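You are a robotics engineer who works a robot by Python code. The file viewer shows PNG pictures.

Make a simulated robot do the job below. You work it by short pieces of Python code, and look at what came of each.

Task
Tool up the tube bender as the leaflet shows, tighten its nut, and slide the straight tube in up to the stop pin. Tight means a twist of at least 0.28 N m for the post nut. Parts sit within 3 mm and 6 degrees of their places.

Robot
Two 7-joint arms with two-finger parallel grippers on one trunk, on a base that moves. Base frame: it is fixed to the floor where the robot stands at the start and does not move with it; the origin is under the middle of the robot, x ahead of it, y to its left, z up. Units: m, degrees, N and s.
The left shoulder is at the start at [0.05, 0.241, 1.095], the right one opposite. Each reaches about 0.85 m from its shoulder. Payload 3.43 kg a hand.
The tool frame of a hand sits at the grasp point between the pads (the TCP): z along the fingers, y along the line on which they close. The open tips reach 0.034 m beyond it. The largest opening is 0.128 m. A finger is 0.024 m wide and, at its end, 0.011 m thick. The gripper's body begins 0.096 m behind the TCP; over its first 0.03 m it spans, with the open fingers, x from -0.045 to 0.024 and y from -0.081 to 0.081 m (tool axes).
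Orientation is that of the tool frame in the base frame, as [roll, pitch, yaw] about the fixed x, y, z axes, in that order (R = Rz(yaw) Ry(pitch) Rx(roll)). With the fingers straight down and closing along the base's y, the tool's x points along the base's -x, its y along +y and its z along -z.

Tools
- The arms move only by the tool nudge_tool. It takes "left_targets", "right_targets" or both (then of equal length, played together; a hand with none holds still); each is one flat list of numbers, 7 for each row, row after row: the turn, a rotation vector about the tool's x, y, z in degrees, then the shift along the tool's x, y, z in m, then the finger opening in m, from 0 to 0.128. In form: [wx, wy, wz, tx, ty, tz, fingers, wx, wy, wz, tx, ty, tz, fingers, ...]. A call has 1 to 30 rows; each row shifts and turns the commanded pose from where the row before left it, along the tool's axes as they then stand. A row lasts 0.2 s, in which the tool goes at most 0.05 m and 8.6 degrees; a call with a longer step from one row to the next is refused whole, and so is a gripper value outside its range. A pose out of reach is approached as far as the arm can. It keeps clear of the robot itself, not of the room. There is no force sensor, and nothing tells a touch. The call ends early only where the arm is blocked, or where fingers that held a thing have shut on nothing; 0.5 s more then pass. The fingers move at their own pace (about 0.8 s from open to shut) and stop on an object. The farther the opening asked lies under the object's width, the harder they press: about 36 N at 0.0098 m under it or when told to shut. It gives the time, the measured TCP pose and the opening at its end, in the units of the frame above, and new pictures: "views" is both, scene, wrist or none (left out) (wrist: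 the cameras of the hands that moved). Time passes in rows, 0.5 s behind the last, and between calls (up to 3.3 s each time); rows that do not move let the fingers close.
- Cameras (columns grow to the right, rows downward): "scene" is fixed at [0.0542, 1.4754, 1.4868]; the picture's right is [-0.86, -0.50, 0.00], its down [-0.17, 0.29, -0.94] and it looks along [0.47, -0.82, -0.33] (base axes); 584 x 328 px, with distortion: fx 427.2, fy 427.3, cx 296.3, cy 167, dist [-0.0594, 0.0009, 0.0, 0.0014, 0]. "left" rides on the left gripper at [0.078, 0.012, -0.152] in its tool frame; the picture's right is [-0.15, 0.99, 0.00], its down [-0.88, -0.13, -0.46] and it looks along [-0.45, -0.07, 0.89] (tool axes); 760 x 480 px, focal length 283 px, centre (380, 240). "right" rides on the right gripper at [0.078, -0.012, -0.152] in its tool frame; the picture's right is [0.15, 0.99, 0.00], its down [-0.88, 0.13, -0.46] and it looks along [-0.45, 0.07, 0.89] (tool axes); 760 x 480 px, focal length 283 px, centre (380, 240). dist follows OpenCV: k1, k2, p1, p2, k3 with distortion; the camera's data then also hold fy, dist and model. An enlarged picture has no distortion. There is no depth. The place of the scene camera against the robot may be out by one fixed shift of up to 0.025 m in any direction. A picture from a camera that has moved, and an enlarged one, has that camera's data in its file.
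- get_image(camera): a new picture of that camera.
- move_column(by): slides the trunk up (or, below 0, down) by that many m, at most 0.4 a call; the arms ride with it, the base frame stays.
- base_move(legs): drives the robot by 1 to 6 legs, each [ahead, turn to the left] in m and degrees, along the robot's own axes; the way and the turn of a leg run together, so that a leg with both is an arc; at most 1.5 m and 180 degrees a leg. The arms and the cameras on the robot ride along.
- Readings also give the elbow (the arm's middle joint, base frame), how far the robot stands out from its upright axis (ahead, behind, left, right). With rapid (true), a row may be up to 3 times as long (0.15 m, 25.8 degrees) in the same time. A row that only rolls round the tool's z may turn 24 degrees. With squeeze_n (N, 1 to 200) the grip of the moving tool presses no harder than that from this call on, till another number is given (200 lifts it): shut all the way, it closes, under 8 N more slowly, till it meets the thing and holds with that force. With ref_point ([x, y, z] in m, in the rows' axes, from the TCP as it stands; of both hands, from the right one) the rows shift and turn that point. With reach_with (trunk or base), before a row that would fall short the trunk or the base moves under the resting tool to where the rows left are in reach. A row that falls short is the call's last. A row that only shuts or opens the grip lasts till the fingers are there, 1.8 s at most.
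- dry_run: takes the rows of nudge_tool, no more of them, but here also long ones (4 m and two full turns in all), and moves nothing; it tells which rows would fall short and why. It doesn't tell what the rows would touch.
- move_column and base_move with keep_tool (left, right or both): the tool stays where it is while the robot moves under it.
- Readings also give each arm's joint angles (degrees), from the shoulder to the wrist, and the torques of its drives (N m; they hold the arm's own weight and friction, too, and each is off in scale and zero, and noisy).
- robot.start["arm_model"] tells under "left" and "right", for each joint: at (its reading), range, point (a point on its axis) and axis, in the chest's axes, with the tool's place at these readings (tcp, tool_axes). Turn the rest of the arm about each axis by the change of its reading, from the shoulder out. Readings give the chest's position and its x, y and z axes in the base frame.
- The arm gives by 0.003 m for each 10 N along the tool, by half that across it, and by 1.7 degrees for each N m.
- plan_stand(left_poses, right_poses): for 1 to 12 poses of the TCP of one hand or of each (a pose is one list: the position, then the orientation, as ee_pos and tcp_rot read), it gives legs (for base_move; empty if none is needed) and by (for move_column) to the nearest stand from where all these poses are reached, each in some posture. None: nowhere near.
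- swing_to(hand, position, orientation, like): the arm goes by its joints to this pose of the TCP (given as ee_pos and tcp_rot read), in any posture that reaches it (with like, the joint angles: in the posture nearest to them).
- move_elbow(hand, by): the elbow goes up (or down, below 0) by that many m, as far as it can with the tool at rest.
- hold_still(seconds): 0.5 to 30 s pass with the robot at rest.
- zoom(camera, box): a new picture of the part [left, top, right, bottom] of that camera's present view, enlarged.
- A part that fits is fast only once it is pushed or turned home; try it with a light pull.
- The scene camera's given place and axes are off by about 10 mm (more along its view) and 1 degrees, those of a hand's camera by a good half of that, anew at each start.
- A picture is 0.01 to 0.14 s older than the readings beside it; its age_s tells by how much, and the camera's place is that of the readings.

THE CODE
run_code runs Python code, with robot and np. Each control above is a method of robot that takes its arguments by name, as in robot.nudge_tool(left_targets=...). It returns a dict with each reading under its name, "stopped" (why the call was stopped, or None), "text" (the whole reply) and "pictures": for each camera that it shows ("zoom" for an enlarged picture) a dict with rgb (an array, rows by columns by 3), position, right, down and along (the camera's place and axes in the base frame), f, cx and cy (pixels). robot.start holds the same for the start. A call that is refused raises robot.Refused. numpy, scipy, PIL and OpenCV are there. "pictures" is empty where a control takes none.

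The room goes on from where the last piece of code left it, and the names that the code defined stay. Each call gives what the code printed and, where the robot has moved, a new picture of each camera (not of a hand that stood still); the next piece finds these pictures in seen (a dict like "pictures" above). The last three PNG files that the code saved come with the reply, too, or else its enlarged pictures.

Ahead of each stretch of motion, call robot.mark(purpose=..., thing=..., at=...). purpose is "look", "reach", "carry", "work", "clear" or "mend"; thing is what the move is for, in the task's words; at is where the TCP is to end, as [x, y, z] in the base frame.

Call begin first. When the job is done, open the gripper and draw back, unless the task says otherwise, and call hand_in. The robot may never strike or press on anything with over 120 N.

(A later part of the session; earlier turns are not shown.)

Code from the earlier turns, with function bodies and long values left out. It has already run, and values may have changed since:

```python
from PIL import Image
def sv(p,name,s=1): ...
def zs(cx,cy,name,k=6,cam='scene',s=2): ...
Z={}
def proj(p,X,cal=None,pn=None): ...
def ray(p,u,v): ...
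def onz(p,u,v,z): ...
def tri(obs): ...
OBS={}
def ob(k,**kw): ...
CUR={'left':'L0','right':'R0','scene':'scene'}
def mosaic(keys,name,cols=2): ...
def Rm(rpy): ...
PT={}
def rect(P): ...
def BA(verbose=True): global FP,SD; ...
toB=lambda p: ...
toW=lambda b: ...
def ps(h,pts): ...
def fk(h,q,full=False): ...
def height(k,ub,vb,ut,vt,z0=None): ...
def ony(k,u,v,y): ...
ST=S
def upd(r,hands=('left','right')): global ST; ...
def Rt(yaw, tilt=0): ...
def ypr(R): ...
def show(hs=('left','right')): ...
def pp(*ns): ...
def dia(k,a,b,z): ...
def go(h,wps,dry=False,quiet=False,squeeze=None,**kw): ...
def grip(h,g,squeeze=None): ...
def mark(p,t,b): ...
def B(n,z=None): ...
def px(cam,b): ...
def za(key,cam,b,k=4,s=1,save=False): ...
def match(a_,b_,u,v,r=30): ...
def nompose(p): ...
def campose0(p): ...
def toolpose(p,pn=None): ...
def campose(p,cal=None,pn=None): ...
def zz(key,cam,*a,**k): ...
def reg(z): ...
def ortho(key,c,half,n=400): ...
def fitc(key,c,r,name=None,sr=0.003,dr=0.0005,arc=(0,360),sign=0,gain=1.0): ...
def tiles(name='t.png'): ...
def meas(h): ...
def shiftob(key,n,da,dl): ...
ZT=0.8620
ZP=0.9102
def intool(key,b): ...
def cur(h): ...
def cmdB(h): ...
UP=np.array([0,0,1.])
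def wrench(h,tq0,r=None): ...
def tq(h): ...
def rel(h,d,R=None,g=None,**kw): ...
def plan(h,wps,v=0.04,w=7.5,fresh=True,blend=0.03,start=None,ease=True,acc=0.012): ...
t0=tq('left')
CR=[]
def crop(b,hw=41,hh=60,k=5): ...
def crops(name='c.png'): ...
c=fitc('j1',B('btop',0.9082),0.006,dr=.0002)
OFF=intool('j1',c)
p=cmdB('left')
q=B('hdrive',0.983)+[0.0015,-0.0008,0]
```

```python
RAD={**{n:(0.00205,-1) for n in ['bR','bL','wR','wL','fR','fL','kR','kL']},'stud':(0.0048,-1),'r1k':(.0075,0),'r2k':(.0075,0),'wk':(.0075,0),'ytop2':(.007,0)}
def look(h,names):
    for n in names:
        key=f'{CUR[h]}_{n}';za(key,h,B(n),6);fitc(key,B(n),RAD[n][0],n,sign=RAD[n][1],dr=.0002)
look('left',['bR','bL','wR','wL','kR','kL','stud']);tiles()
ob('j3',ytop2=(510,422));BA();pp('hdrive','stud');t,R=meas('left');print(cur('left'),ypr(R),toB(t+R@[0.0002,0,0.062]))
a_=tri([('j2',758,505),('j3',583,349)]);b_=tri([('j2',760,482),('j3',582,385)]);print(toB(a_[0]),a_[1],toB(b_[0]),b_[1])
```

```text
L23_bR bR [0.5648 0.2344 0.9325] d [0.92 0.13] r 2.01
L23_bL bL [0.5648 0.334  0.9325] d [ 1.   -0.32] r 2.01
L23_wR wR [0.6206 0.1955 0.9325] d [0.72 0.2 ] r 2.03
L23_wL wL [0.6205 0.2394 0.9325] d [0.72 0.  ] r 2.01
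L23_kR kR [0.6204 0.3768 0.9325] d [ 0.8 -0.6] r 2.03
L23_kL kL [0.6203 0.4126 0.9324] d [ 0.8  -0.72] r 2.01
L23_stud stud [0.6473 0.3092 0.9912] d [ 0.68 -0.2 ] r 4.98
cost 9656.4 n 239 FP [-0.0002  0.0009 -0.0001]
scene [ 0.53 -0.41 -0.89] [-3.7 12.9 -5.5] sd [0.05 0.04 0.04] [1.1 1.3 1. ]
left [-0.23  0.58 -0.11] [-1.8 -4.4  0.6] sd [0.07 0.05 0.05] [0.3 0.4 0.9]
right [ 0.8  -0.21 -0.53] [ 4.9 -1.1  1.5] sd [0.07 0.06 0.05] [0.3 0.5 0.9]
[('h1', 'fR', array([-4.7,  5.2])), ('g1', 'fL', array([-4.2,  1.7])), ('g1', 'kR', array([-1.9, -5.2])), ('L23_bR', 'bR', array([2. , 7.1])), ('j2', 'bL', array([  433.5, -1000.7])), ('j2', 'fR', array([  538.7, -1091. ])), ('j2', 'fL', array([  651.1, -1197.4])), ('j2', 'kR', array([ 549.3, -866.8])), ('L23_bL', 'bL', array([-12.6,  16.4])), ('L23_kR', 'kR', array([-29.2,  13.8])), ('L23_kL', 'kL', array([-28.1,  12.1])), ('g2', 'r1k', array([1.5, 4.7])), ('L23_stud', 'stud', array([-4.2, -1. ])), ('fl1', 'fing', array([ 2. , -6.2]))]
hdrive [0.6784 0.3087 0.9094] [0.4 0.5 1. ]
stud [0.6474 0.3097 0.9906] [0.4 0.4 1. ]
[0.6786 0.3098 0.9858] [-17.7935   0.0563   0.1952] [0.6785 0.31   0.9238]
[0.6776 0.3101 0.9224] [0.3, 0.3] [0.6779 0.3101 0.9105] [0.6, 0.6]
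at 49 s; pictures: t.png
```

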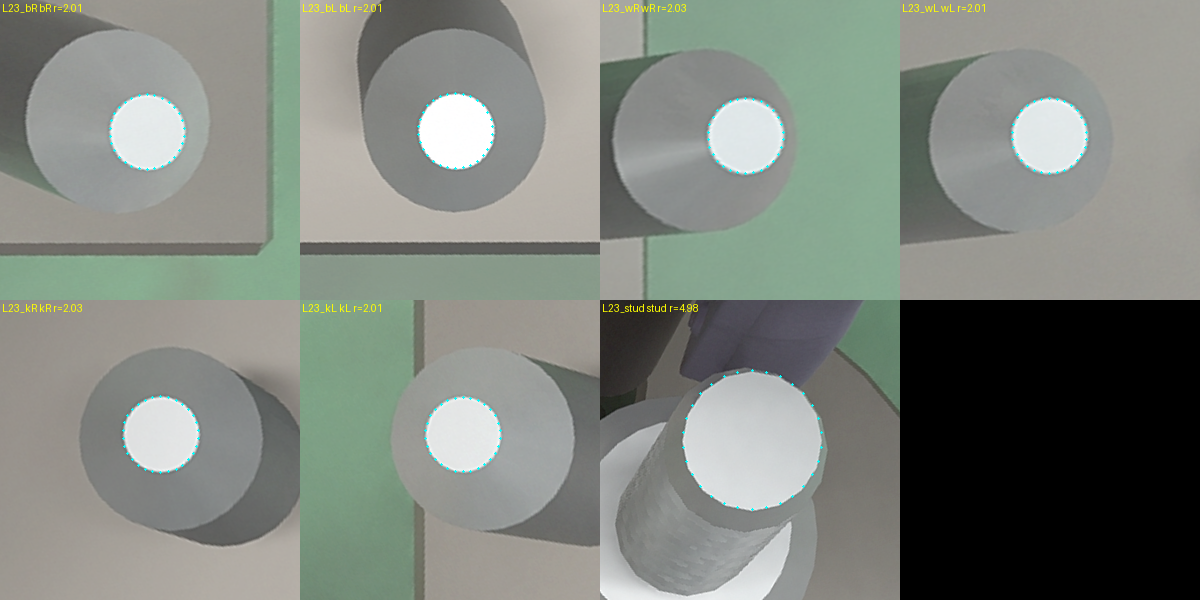

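```python
for n in OBS: OBS[n]=[o for o in OBS[n] if o[0]!='j2']
def alias(k):
    if '@' in k: return k
    k2=f"{k}@{Z[k]['pid']}"+(str(id(Z[k])%1000) if Z[k]['cam']=='scene' else '');Z[k2]=Z[k];return k2
for n in OBS: OBS[n]=[(alias(k),u,v) for k,u,v in OBS[n]]
def ob(k,**kw):
    k=alias(k)
    for n,(u,v) in kw.items(): OBS[n]=[o for o in OBS.get(n,[]) if o[0]!=k]+[(k,u,v)]
BA();pp('hdrive','stud');t,R=meas('left');print(cur('left'),ypr(R),toB(t+R@[0.0002,0,0.062]))
a_=tri([('j2',758,505),('j3',583,349)]);b_=tri([('j2',760,482),('j3',582,385)]);print(toB(a_[0]),a_[1],toB(b_[0]),b_[1])
```

```text
cost 41.2 n 231 FP [-0.0002  0.0009 -0.0001]
scene [ 0.58 -0.41 -0.88] [-3.9 13.6 -5.1] sd [0.05 0.04 0.04] [1.1 1.2 1. ]
left [-0.34  0.55 -0.11] [-1.8 -4.8  0.8] sd [0.07 0.05 0.04] [0.3 0.4 0.9]
right [ 0.76 -0.15 -0.52] [ 4.6 -1.2  1. ] sd [0.07 0.06 0.05] [0.3 0.5 0.9]
[('g2@R2', 'r1k', array([1.1, 4.4])), ('fl1', 'fing', array([ 1.9, -5.6]))]
hdrive [0.6783 0.309  0.9102] [0.4 0.5 1. ]
stud [0.6469 0.3093 0.9911] [0.4 0.4 1. ]
[0.6787 0.3084 0.9838] [-17.7659   0.1237   0.1119] [0.6787 0.3086 0.9218]
[0.6775 0.3093 0.9226] [0.4, 0.4] [0.6779 0.3092 0.9107] [0.0, 0.0]
at 49 s; pictures: none, as the robot has not moved
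```

```python
t0=tq('left');p=cmdB('left')+[0,0.0002,0]
go('left',[(p-UP*0.006,None,None),(p-UP*0.022,None,None)],fresh=False,v=0.004,blend=0.001,quiet=True);F=wrench('left',t0);print(cur('left'),F)
if F[2]>-8:
    mark('work','drive pin',B('hdrive',0.951));rel('left',[0,0,-0.0135],v=0.004);print(wrench('left',t0))
crop(B('hdrive',.93));crops();za('j2','left',B('hdrive',.93),3,1,True)
```

```text
[0.678  0.3088 0.9608] [ 3.2 -0.7 -1.3]
rows 4 err mm [-1.   0.6  6. ]
left B [0.6786 0.3091 0.9535] ytr [-17.7  -0.1  -0. ] gap 0.0104 q [87.1, 31.0, -81.4, 101.1, 89.1, -97.4, 71.6] tq [9.28, 0.92, 2.6, -1.33, -1.47, 0.59, -0.01] elb [0.659 0.607 1.154]
t 51.6 base [0.222  0.3541] -19.53 chest 1.1626
[  5.6  -2.5 -15.4]
at 52 s; pictures: scene, left, c.png, j2.png
```

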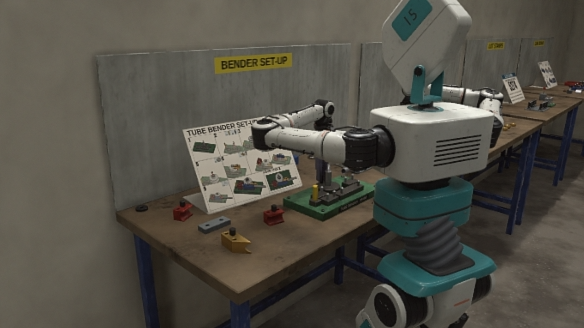

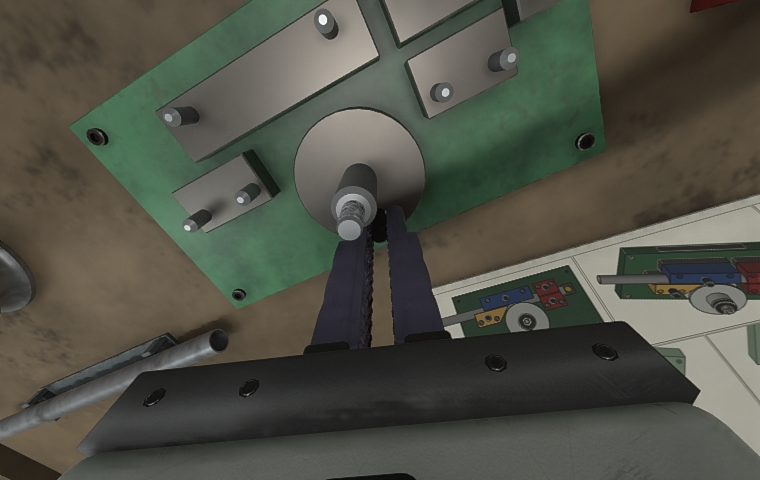

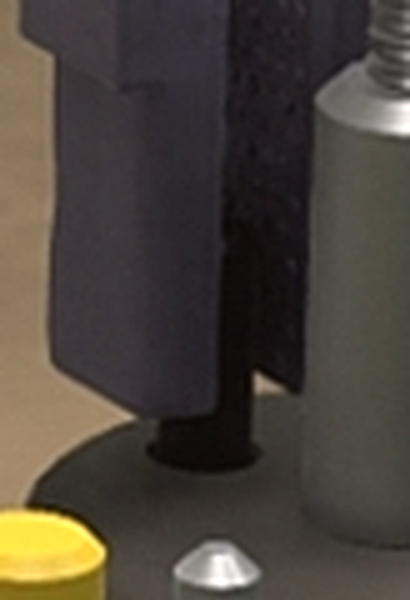

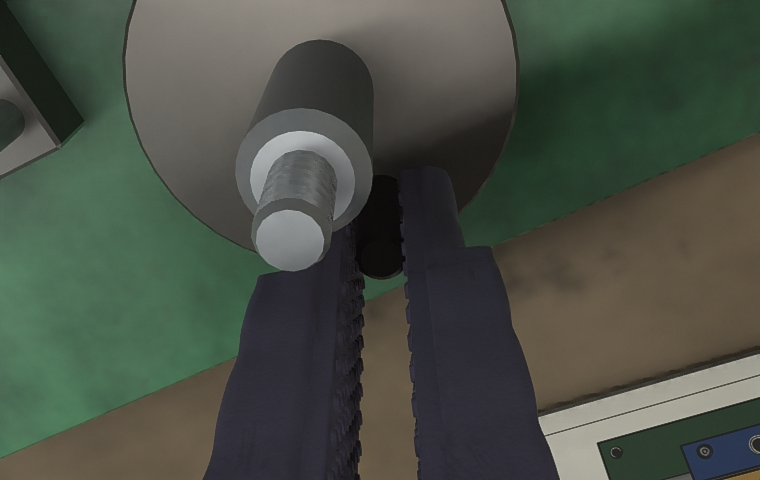

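```python
mark('clear','drive pin',B('hdrive',1.04))
rel('left',[-0.0005,0.0003,0.0045],quiet=True);grip('left',0.022)
def tilted(c,yaw,tilt,z): return np.array([c[0],c[1],z])-(0.034*np.sin(np.radians(tilt))-0.012*np.cos(np.radians(tilt))+0.001)*np.array([np.cos(np.radians(yaw)),np.sin(np.radians(yaw)),0])
WG=tilted(B('wash'),15,35,ZT+0.001+0.0347);print(WG)
p=cmdB('left');w=[(p+UP*0.025,None,None,0.012),(p+UP*0.10+[0.003,0,0],None,None),([0.73,0.72,1.05],Rt(8,15),0.05),([0.985,0.835,0.965],Rt(15,35),0.066)]
go('left',w+[(WG,None,None)],dry=True,fresh=False)
mark('reach','washer',WG)
go('left',w,fresh=False,blend=0.04)
za('k1','left',B('wash'),3,2,True);za('k2','scene',[0.93,0.8,0.98],2.4,2,True)
```

```text
gap 0.0223 [0.6792 0.3083 0.9503]
[1.0217 0.8448 0.8977]
27 every row is in reach
rows 25 err mm [-1.4  0.1  2.2]
left B [0.9836 0.8351 0.9672] ytr [14.8 35.1  0.2] gap 0.0665 q [89.7, 72.4, -90.7, 56.8, 77.4, -56.2, 22.9] tq [11.78, 0.77, 5.01, 0.02, -0.38, 0.67, 0.07] elb [0.552 0.799 1.165]
t 58.9 base [0.2221 0.3541] -19.53 chest 1.1654
at 59 s; pictures: scene, left, k1.png, k2.png
```

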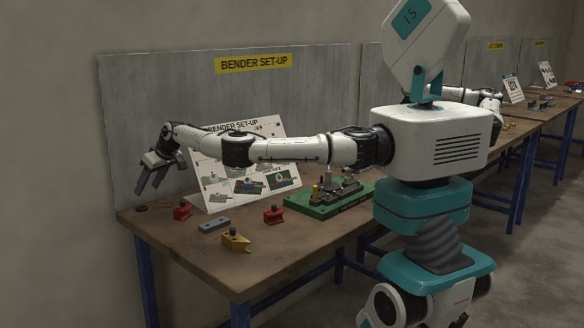

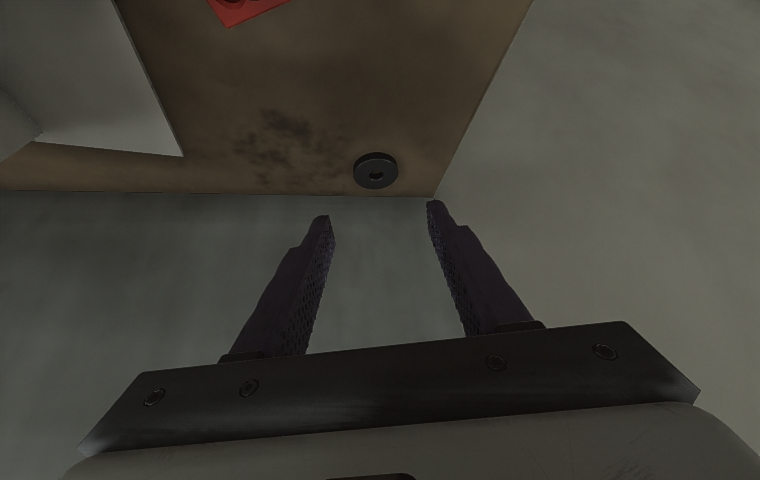

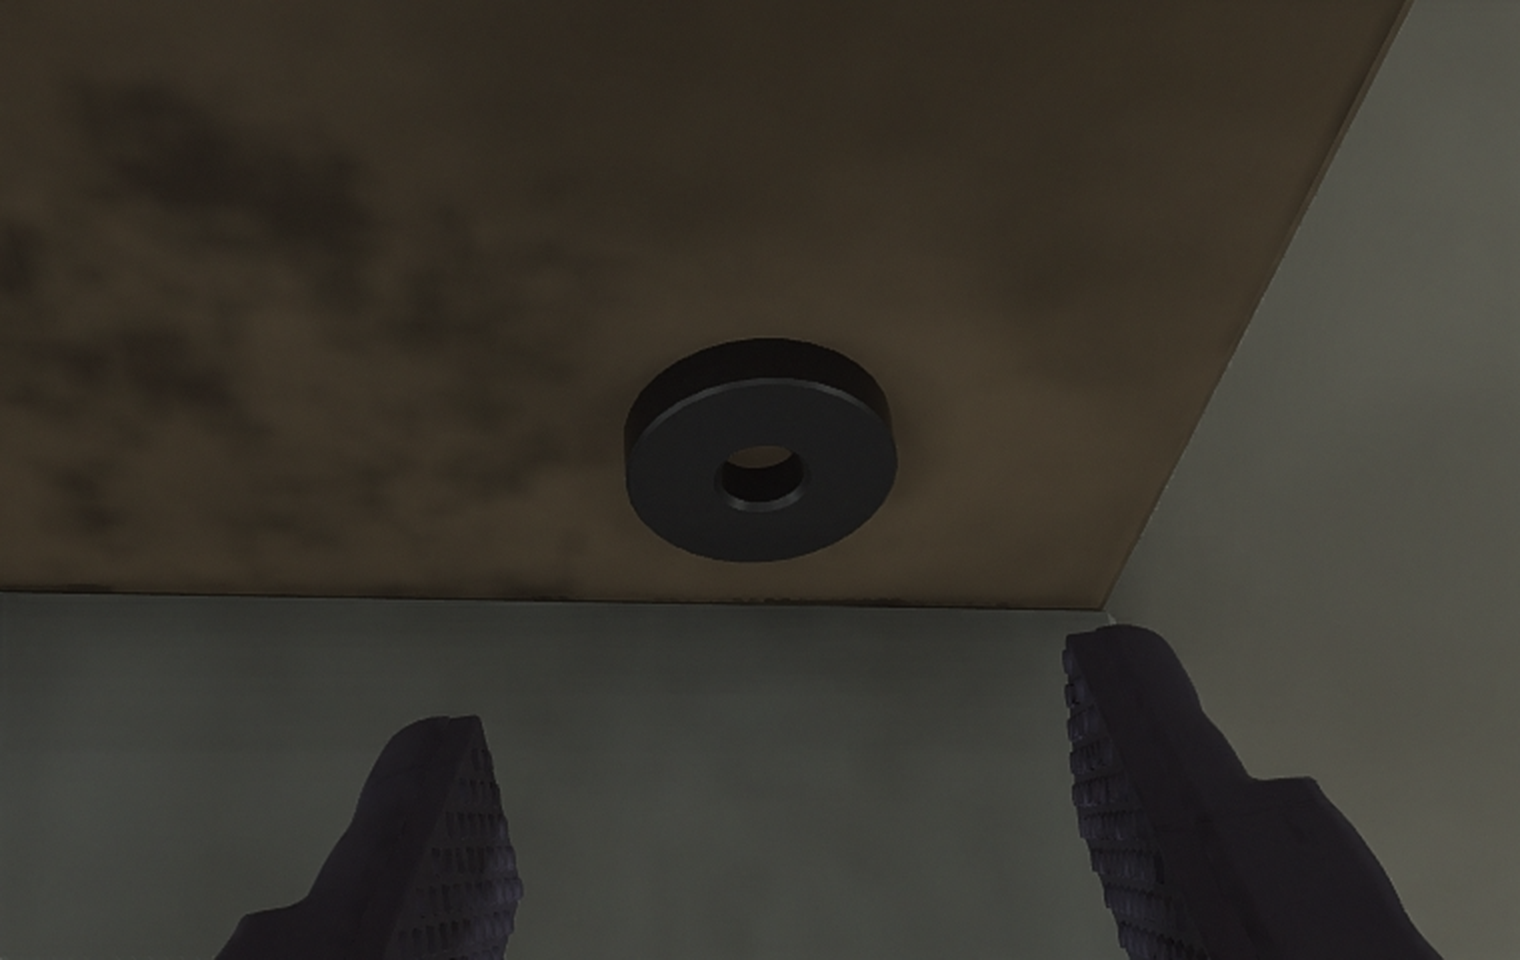

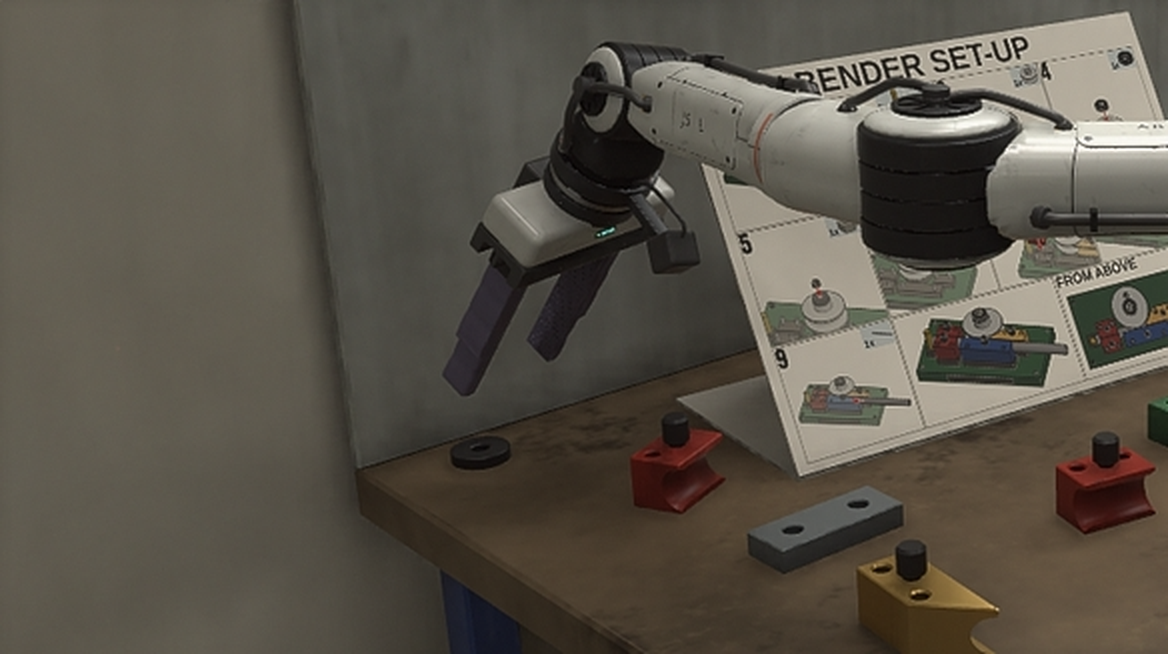

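```python
fitc('k1',B('wash',ZT+0.008),0.0073,'wash',dr=.0004);fitc('k1',B('wash',ZT+0.008),0.0208,dr=.0006)
SAMEZ_=None
mark('reach','bend die',B('hub',0.9355))
go('right',[(B('hub',0.9355),Rt(25),0.062)],v=0.02)
t0=tq('right');grip('right',0)
za('m1','right',B('hub',.905),2.2,1,True);ch=fitc('m1',B('hub'),0.01385,dr=.0002);cf=fitc('m1',B('hub',PT['dhole'][2]),0.0535,dr=.001);cd=fitc('m1',B('dhole'),0.0078,dr=.0002)
za('m2','scene',B('hdrive',.93),6,1.3);mosaic(['m1','m2'],'m1.png');tiles();print(intool('m1',ch),intool('m1',cf),intool('m1',cd))
print(proj(Z['m2'],toW(B('hdrive',.9382))))
```

```text
k1 wash [1.0324 0.848  0.87  ] d [0.4  0.48] r 7.52
k1 None [1.0316 0.8478 0.87  ] d [-0.4   0.28] r 20.8
rows 5 err mm [-2.6  1.2 -0.8]
right B [ 0.5636 -0.088   0.9347] ytr [25.  -0.1 -0. ] gap 0.063 q [96.0, 56.6, -96.9, 99.4, 92.9, -87.8, -1.9] tq [10.29, -1.06, 6.13, -0.79, -0.07, 0.12, -0.1] elb [ 0.283 -0.186  1.184]
t 60.3 base [0.2221 0.3541] -19.53 chest 1.1654
gap 0.0433 [ 0.5639 -0.0885  0.9346]
m1 None [ 0.5654 -0.0882  0.9188] d [-0.8  1. ] r 13.83
m1 None [ 0.5657 -0.0879  0.8985] d [-0.55  1.28] r 53.06
m1 None [ 0.5773 -0.0611  0.8985] d [-2.48 -0.13] r 7.53
[-0.0008  0.      0.0165] [-0.0012  0.0002  0.0368] [-0.0231  0.0196  0.0368]
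[379.7703 196.6321]
at 62 s; pictures: scene, right, m1.png, t.png
```

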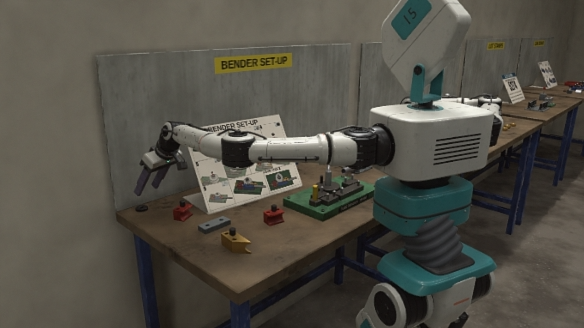

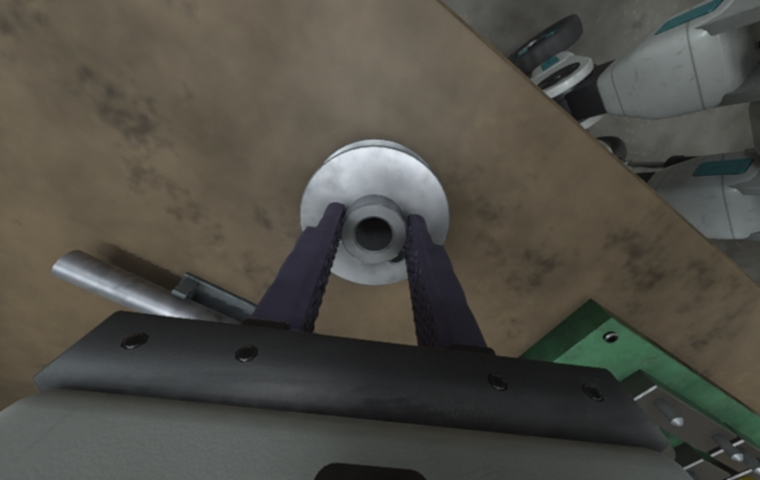

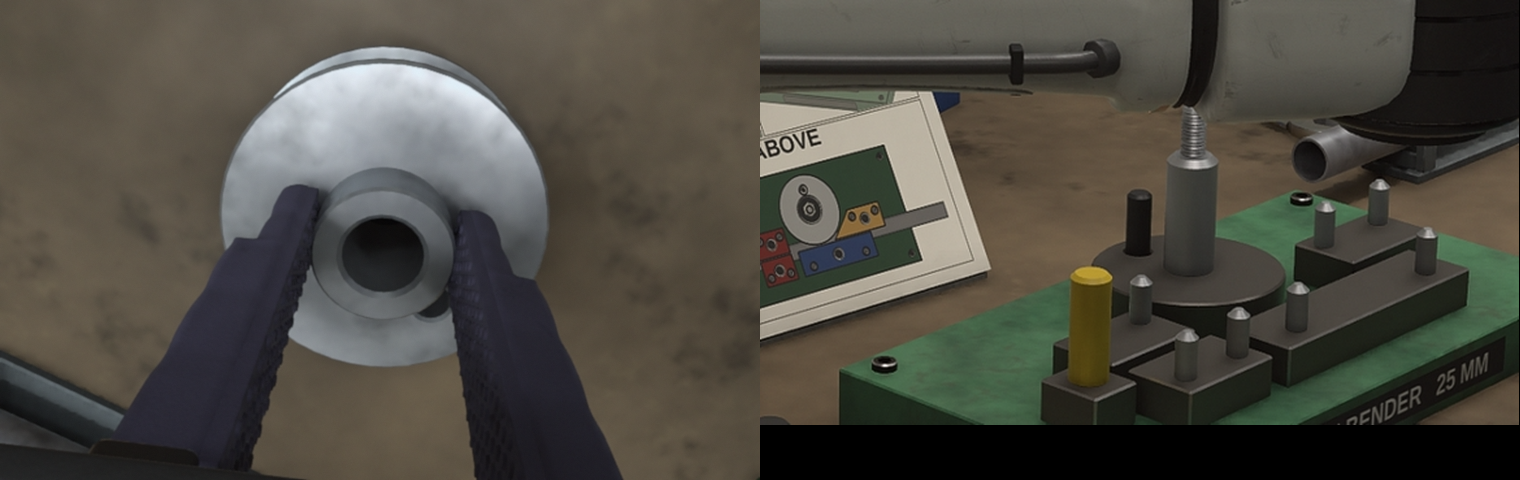

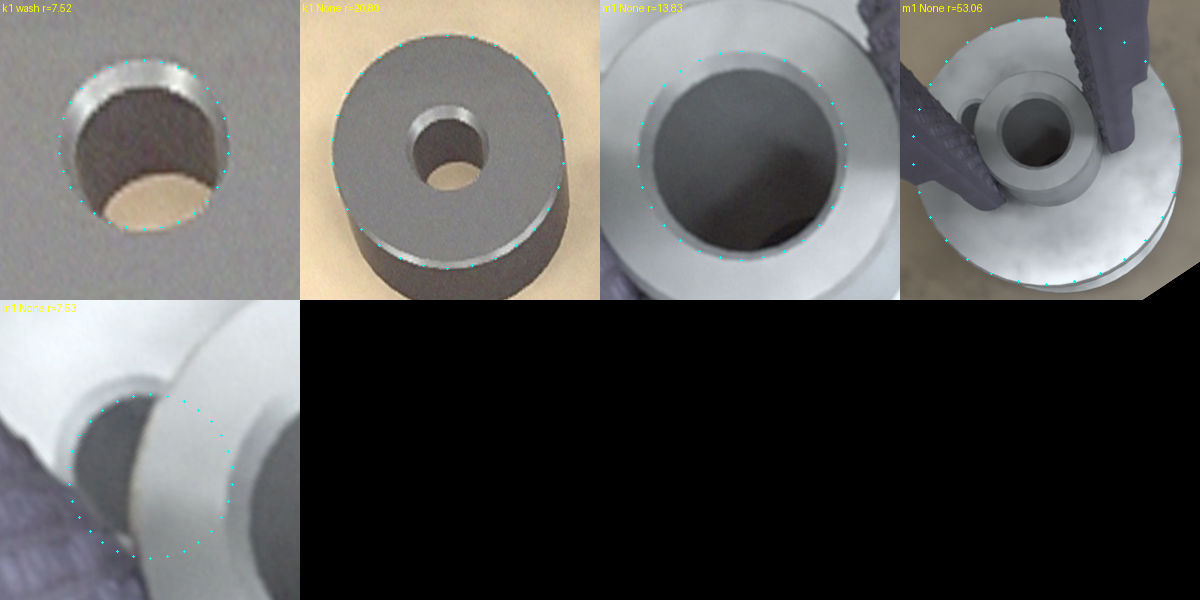

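```python
d=B('dhole')-B('hub');ang=np.degrees(np.arctan2(d[1],d[0]));print(ang,np.hypot(*d[:2]))
OFF=np.array([-0.001,0.0001,0]);RD=Rt(25-ang)
def tcpfor(c,R,off,z):
    b=np.array(c,float)-toB(R@off);b[2]=z;return b
mark('carry','bend die',tcpfor(B('stud'),RD,OFF,0.9835))
rel('right',[0,0,0.02],v=0.01,quiet=True);F=wrench('right',t0);print(F,ST['right_finger_gap'],cur('right'))
p=cmdB('right')
go('right',[(p+[0,0.02,0.10],None,None),(tcpfor(B('stud'),RD,OFF,1.105)-[0.02,0.12,0],Rt(-25),None),(tcpfor(B('stud'),RD,OFF,1.105),RD,None),(tcpfor(B('stud'),RD,OFF,1.05),None,None,0.01)],fresh=False,v=0.035,acc=0.008,blend=0.025)
za('m1','right',B('stud',1.0),1.8,2,True);za('m2','scene',B('hdrive',.95),6,2,True)
```

```text
64.26254944676214 0.03130619547480299
[-0.3  0.   7.2] 0.0433 [ 0.5646 -0.089   0.9571]
rows 23 err mm [1.2 1.1 1.2]
right B [0.6472 0.3109 1.0512] ytr [-39.4   0.1  -0.3] gap 0.0433 q [113.0, -6.4, -95.9, 72.7, 114.3, -89.3, 97.6] tq [13.45, 3.66, 7.53, -3.81, -0.03, -0.03, -0.11] elb [0.471 0.065 1.282]
t 68.0 base [0.2221 0.3541] -19.53 chest 1.165
at 68 s; pictures: scene, right, m1.png, m2.png
```

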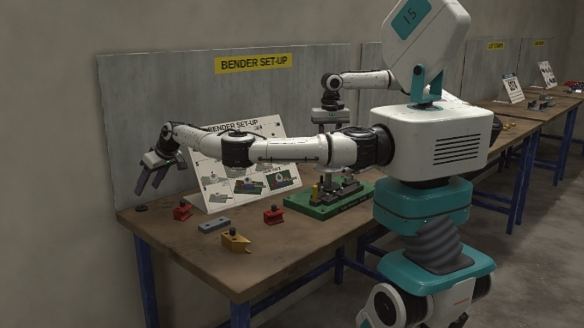

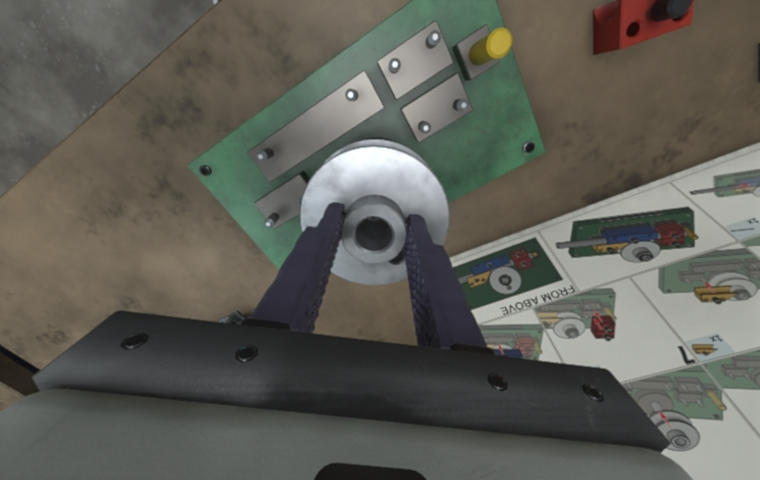

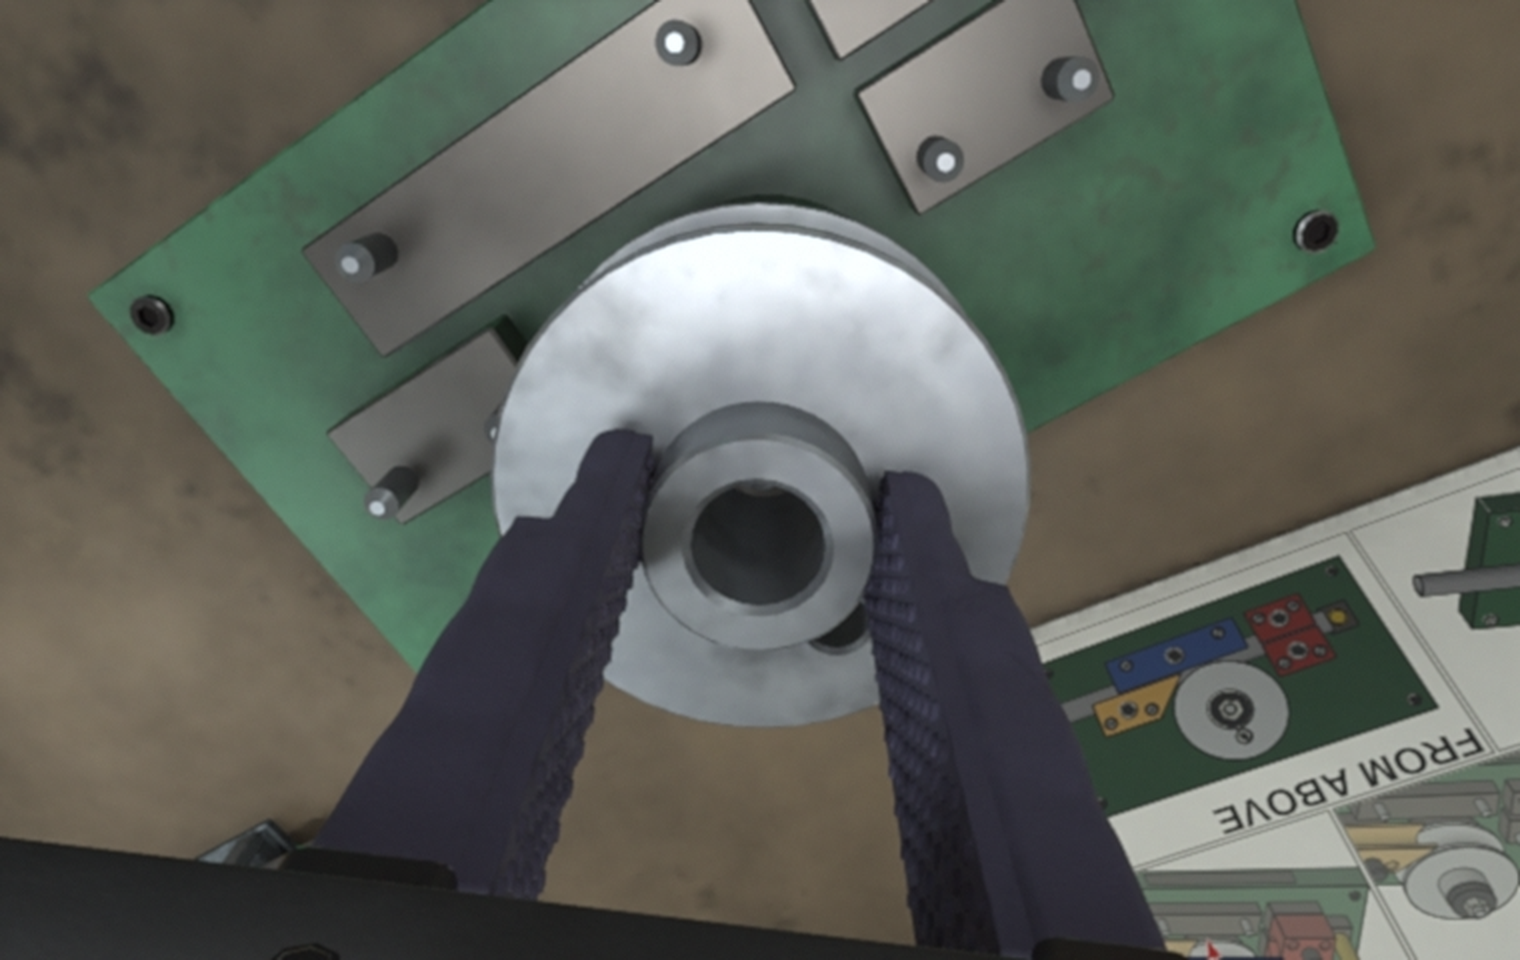

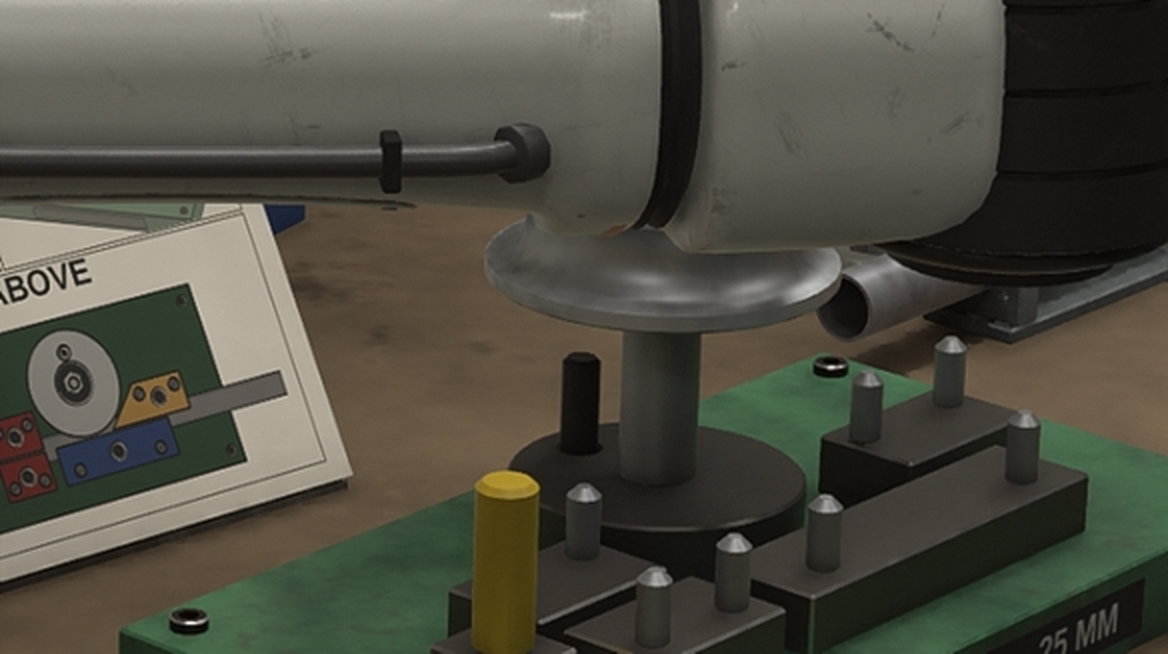

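```python
look('right',['bR','bL','wR','kR','kL','fL']);BA();z=cur('right')[2];print(cur('right'),ypr(meas('right')[1]))
za('m3','right',B('stud',z-0.03),3.5)
ch=fitc('m3',B('stud',z-0.0163),0.01385,dr=.0002);cf=fitc('m1',B('stud',z-0.0366),0.0531,dr=.0003);cd=fitc('m3',B('hdrive',z-0.0366),0.0078,dr=.00001,arc=(-60,20),sr=.002,sign=1);tiles();pp('stud','hdrive','wash')
```

```text
R32_bR bR [0.5642 0.2329 0.9323] d [ 0.13 -1.32] r 2.07
R32_bL bL [0.5641 0.3333 0.9324] d [ 0.13 -0.87] r 2.09
R32_wR wR [0.6205 0.1937 0.9323] d [ 0.48 -1.52] r 2.09
R32_kR kR [0.6202 0.3765 0.9323] d [ 0.33 -0.8 ] r 2.07
R32_kL kL [0.6201 0.4125 0.9323] d [ 0.33 -0.67] r 2.05
R32_fL fL [0.5641 0.4124 0.9323] d [ 0.28 -0.72] r 2.05
cost 44.0 n 245 FP [-0.0002  0.0009 -0.0001]
scene [ 0.59 -0.4  -0.87] [-4.  13.7 -5.1] sd [0.05 0.04 0.04] [1.1 1.2 1. ]
left [-0.34  0.54 -0.12] [-1.8 -4.8  0.6] sd [0.06 0.05 0.04] [0.3 0.4 0.7]
right [ 0.76 -0.15 -0.5 ] [ 4.6 -1.3  0.9] sd [0.07 0.06 0.05] [0.3 0.5 0.7]
[('g2@R2', 'r1k', array([1.2, 4.5])), ('fl1', 'fing', array([ 2.5, -6. ]))]
[0.6464 0.3109 1.0504] [-39.3753   0.0766  -0.273 ]
m3 None [0.6468 0.3104 1.0341] d [0.   1.28] r 13.83
m1 None [0.6471 0.3102 1.0138] d [0.28 1.08] r 53.1
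m3 None [0.6782 0.3104 1.0138] d [-0.08  1.52] r 7.81
stud [0.6468 0.3091 0.9913] [0.3 0.3 0.8]
hdrive [0.6782 0.3089 0.9104] [0.4 0.4 0.8]
wash [1.0315 0.8476 0.8709] [1.1 0.5 1. ]
at 68 s; pictures: t.png
```

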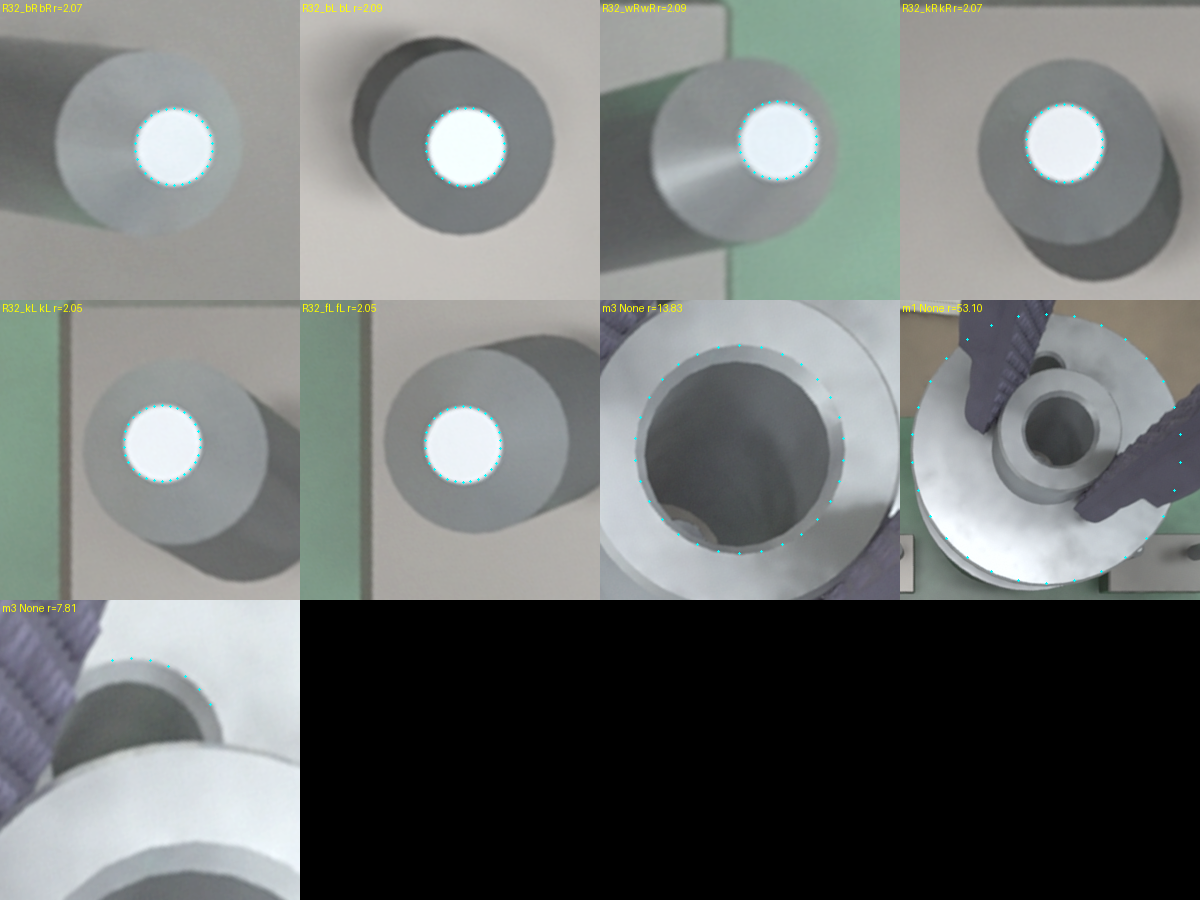

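```python
def insert(h,corr,depths,lim=9,v=0.005,R=None):
    t0=tq(h);p=cmdB(h)+np.array([corr[0],corr[1],0])
    for i,dz in enumerate(depths):
        w=[(p-UP*0.004,R,None)] if i==0 else []
        go(h,w+[(p-UP*dz,None,None)],fresh=False,v=v,blend=0.001,quiet=True);F=wrench(h,t0);print(dz,cur(h),'lag',round((cur(h)[2]-cmdB(h)[2])*1000,1),F,ST[h+'_finger_gap'])
        if F[2]<-lim and i<len(depths)-1: print('RESISTS');return t0
    return t0
t0=insert('right',[-0.0001,-0.0011],[0.024,0.048,0.072])
za('m1','right',B('stud',.96),2.2,1);za('m2','scene',B('hdrive',.95),6,1.3);mosaic(['m1','m2'],'m.png')
```

```text
0.024 [0.6462 0.3103 1.0264] lag 0.4 [-1.4 -2.3 -0.9] 0.0433
0.048 [0.6464 0.3094 1.0011] lag -0.9 [-0.3 -1.1  1.1] 0.0433
0.072 [0.6466 0.3097 0.9856] lag 7.6 [  2.5   1.5 -15.1] 0.0431
at 73 s; pictures: scene, right, m.png
```

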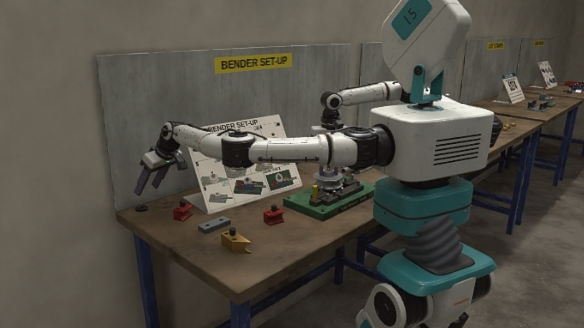

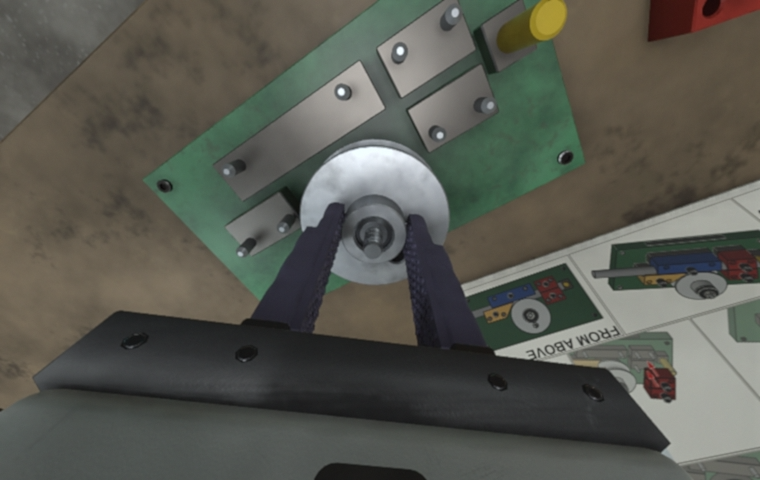

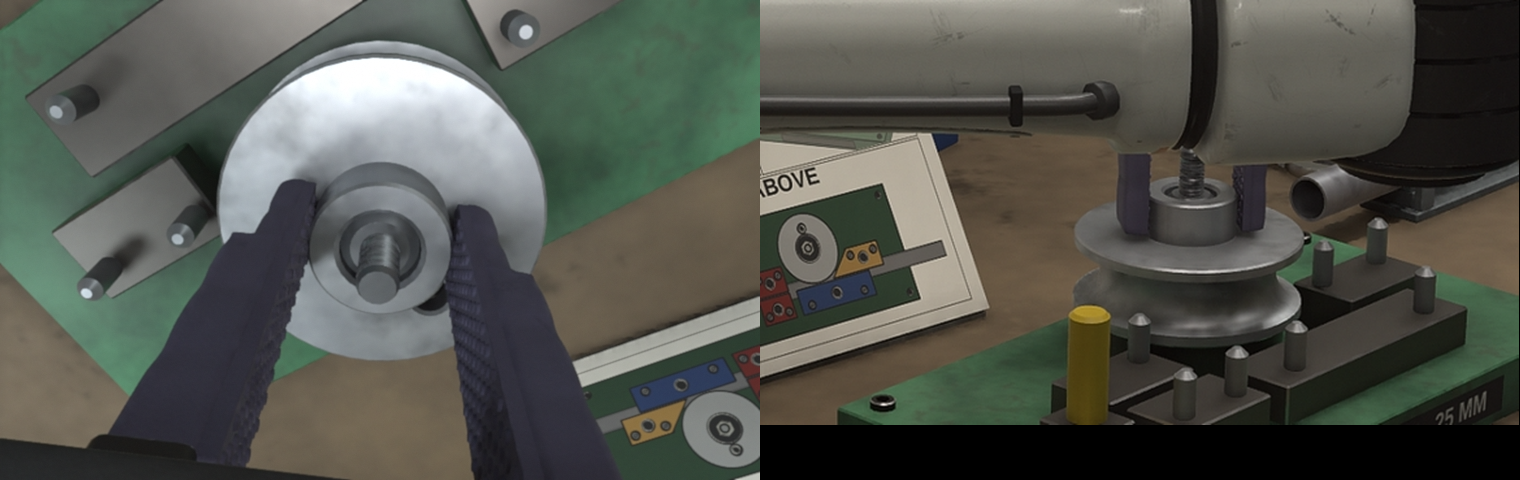

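```python
mark('clear','bend die',[0.30,-0.17,1.10])
rel('right',[0,0,0.005],quiet=True);grip('right',0.06)
p=cmdB('right');w=[(p+UP*0.09,None,None),([0.55,0.0,1.10],Rt(-55),None),([0.30,-0.17,1.10],Rt(-77),0.045)]
go('right',w,fresh=False,dry=True,blend=0.04);go('right',w,fresh=False,blend=0.04)
WG=tilted(B('wash'),15,35,ZT+0.0012+0.0347)
mark('reach','washer',WG)
go('left',[(WG+[-0.003,-0.001,0.025],Rt(15,35),0.062),(WG+UP*0.003,None,0.06,0.008)],v=0.02,blend=0.01)
za('k1','left',B('wash'),3,1);za('k2','scene',B('wash',.88),6,1.3);za('m2','scene',B('hdrive',.95),6,1.3);mosaic(['k1','k2','m2'],'m.png')
c=fitc('k1',B('wash'),0.0075,dr=.0002);print(intool('k1',c),cur('left'));fitc('m2',B('stud',ZP+0.0568),0.01385);fitc('m2',B('stud',ZP+0.0365),0.0531);tiles()
```

```text
gap 0.0601 [0.6458 0.3105 0.982 ]
21 right hand would fall short: row 18, 19, 20, 21 (row 18: joint 1, 6 at its end (1 is at the shoulder); short by 0.029 m and 2.0 degrees; another posture of the arm reaches the last pose; with reach_with the robot looks for a place from which the rows are in reach)
rows 21 err mm [67.5 47.2  1.4]
right B [ 0.3675 -0.1228  1.1014] ytr [-70.9  -0.2  -0.1] gap 0.0488 q [167.1, 85.1, -134.1, 119.9, 112.5, -115.4, 89.1] tq [3.75, -9.82, 5.04, -1.93, 0.0, 0.03, -0.02] elb [ 0.108 -0.189  1.202]
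t 79.5 base [0.2221 0.3541] -19.53 chest 1.1656
rows 8 err mm [ 0.6  1.7 -0.8]
left B [1.0218 0.8466 0.9001] ytr [15.5 34.9 -0.2] gap 0.0607 q [79.4, 58.4, -86.8, 30.3, 87.5, -47.6, 8.6] tq [13.51, 2.59, 3.58, -0.32, -0.13, 0.67, 0.06] elb [0.599 0.746 1.137]
t 81.5 base [0.2221 0.3541] -19.53 chest 1.1656
k1 None [1.03   0.848  0.8709] d [-1.52  0.4 ] r 7.41
[ 0.0098 -0.0008  0.0286] [1.0217 0.8467 0.9   ]
m2 None [0.6497 0.3058 0.967 ] d [ 2.9 -3.3] r 13.85
m2 None [0.6485 0.3072 0.9467] d [ 1.67 -1.95] r 53.77
at 82 s; pictures: scene, right, left, m.png, t.png
```

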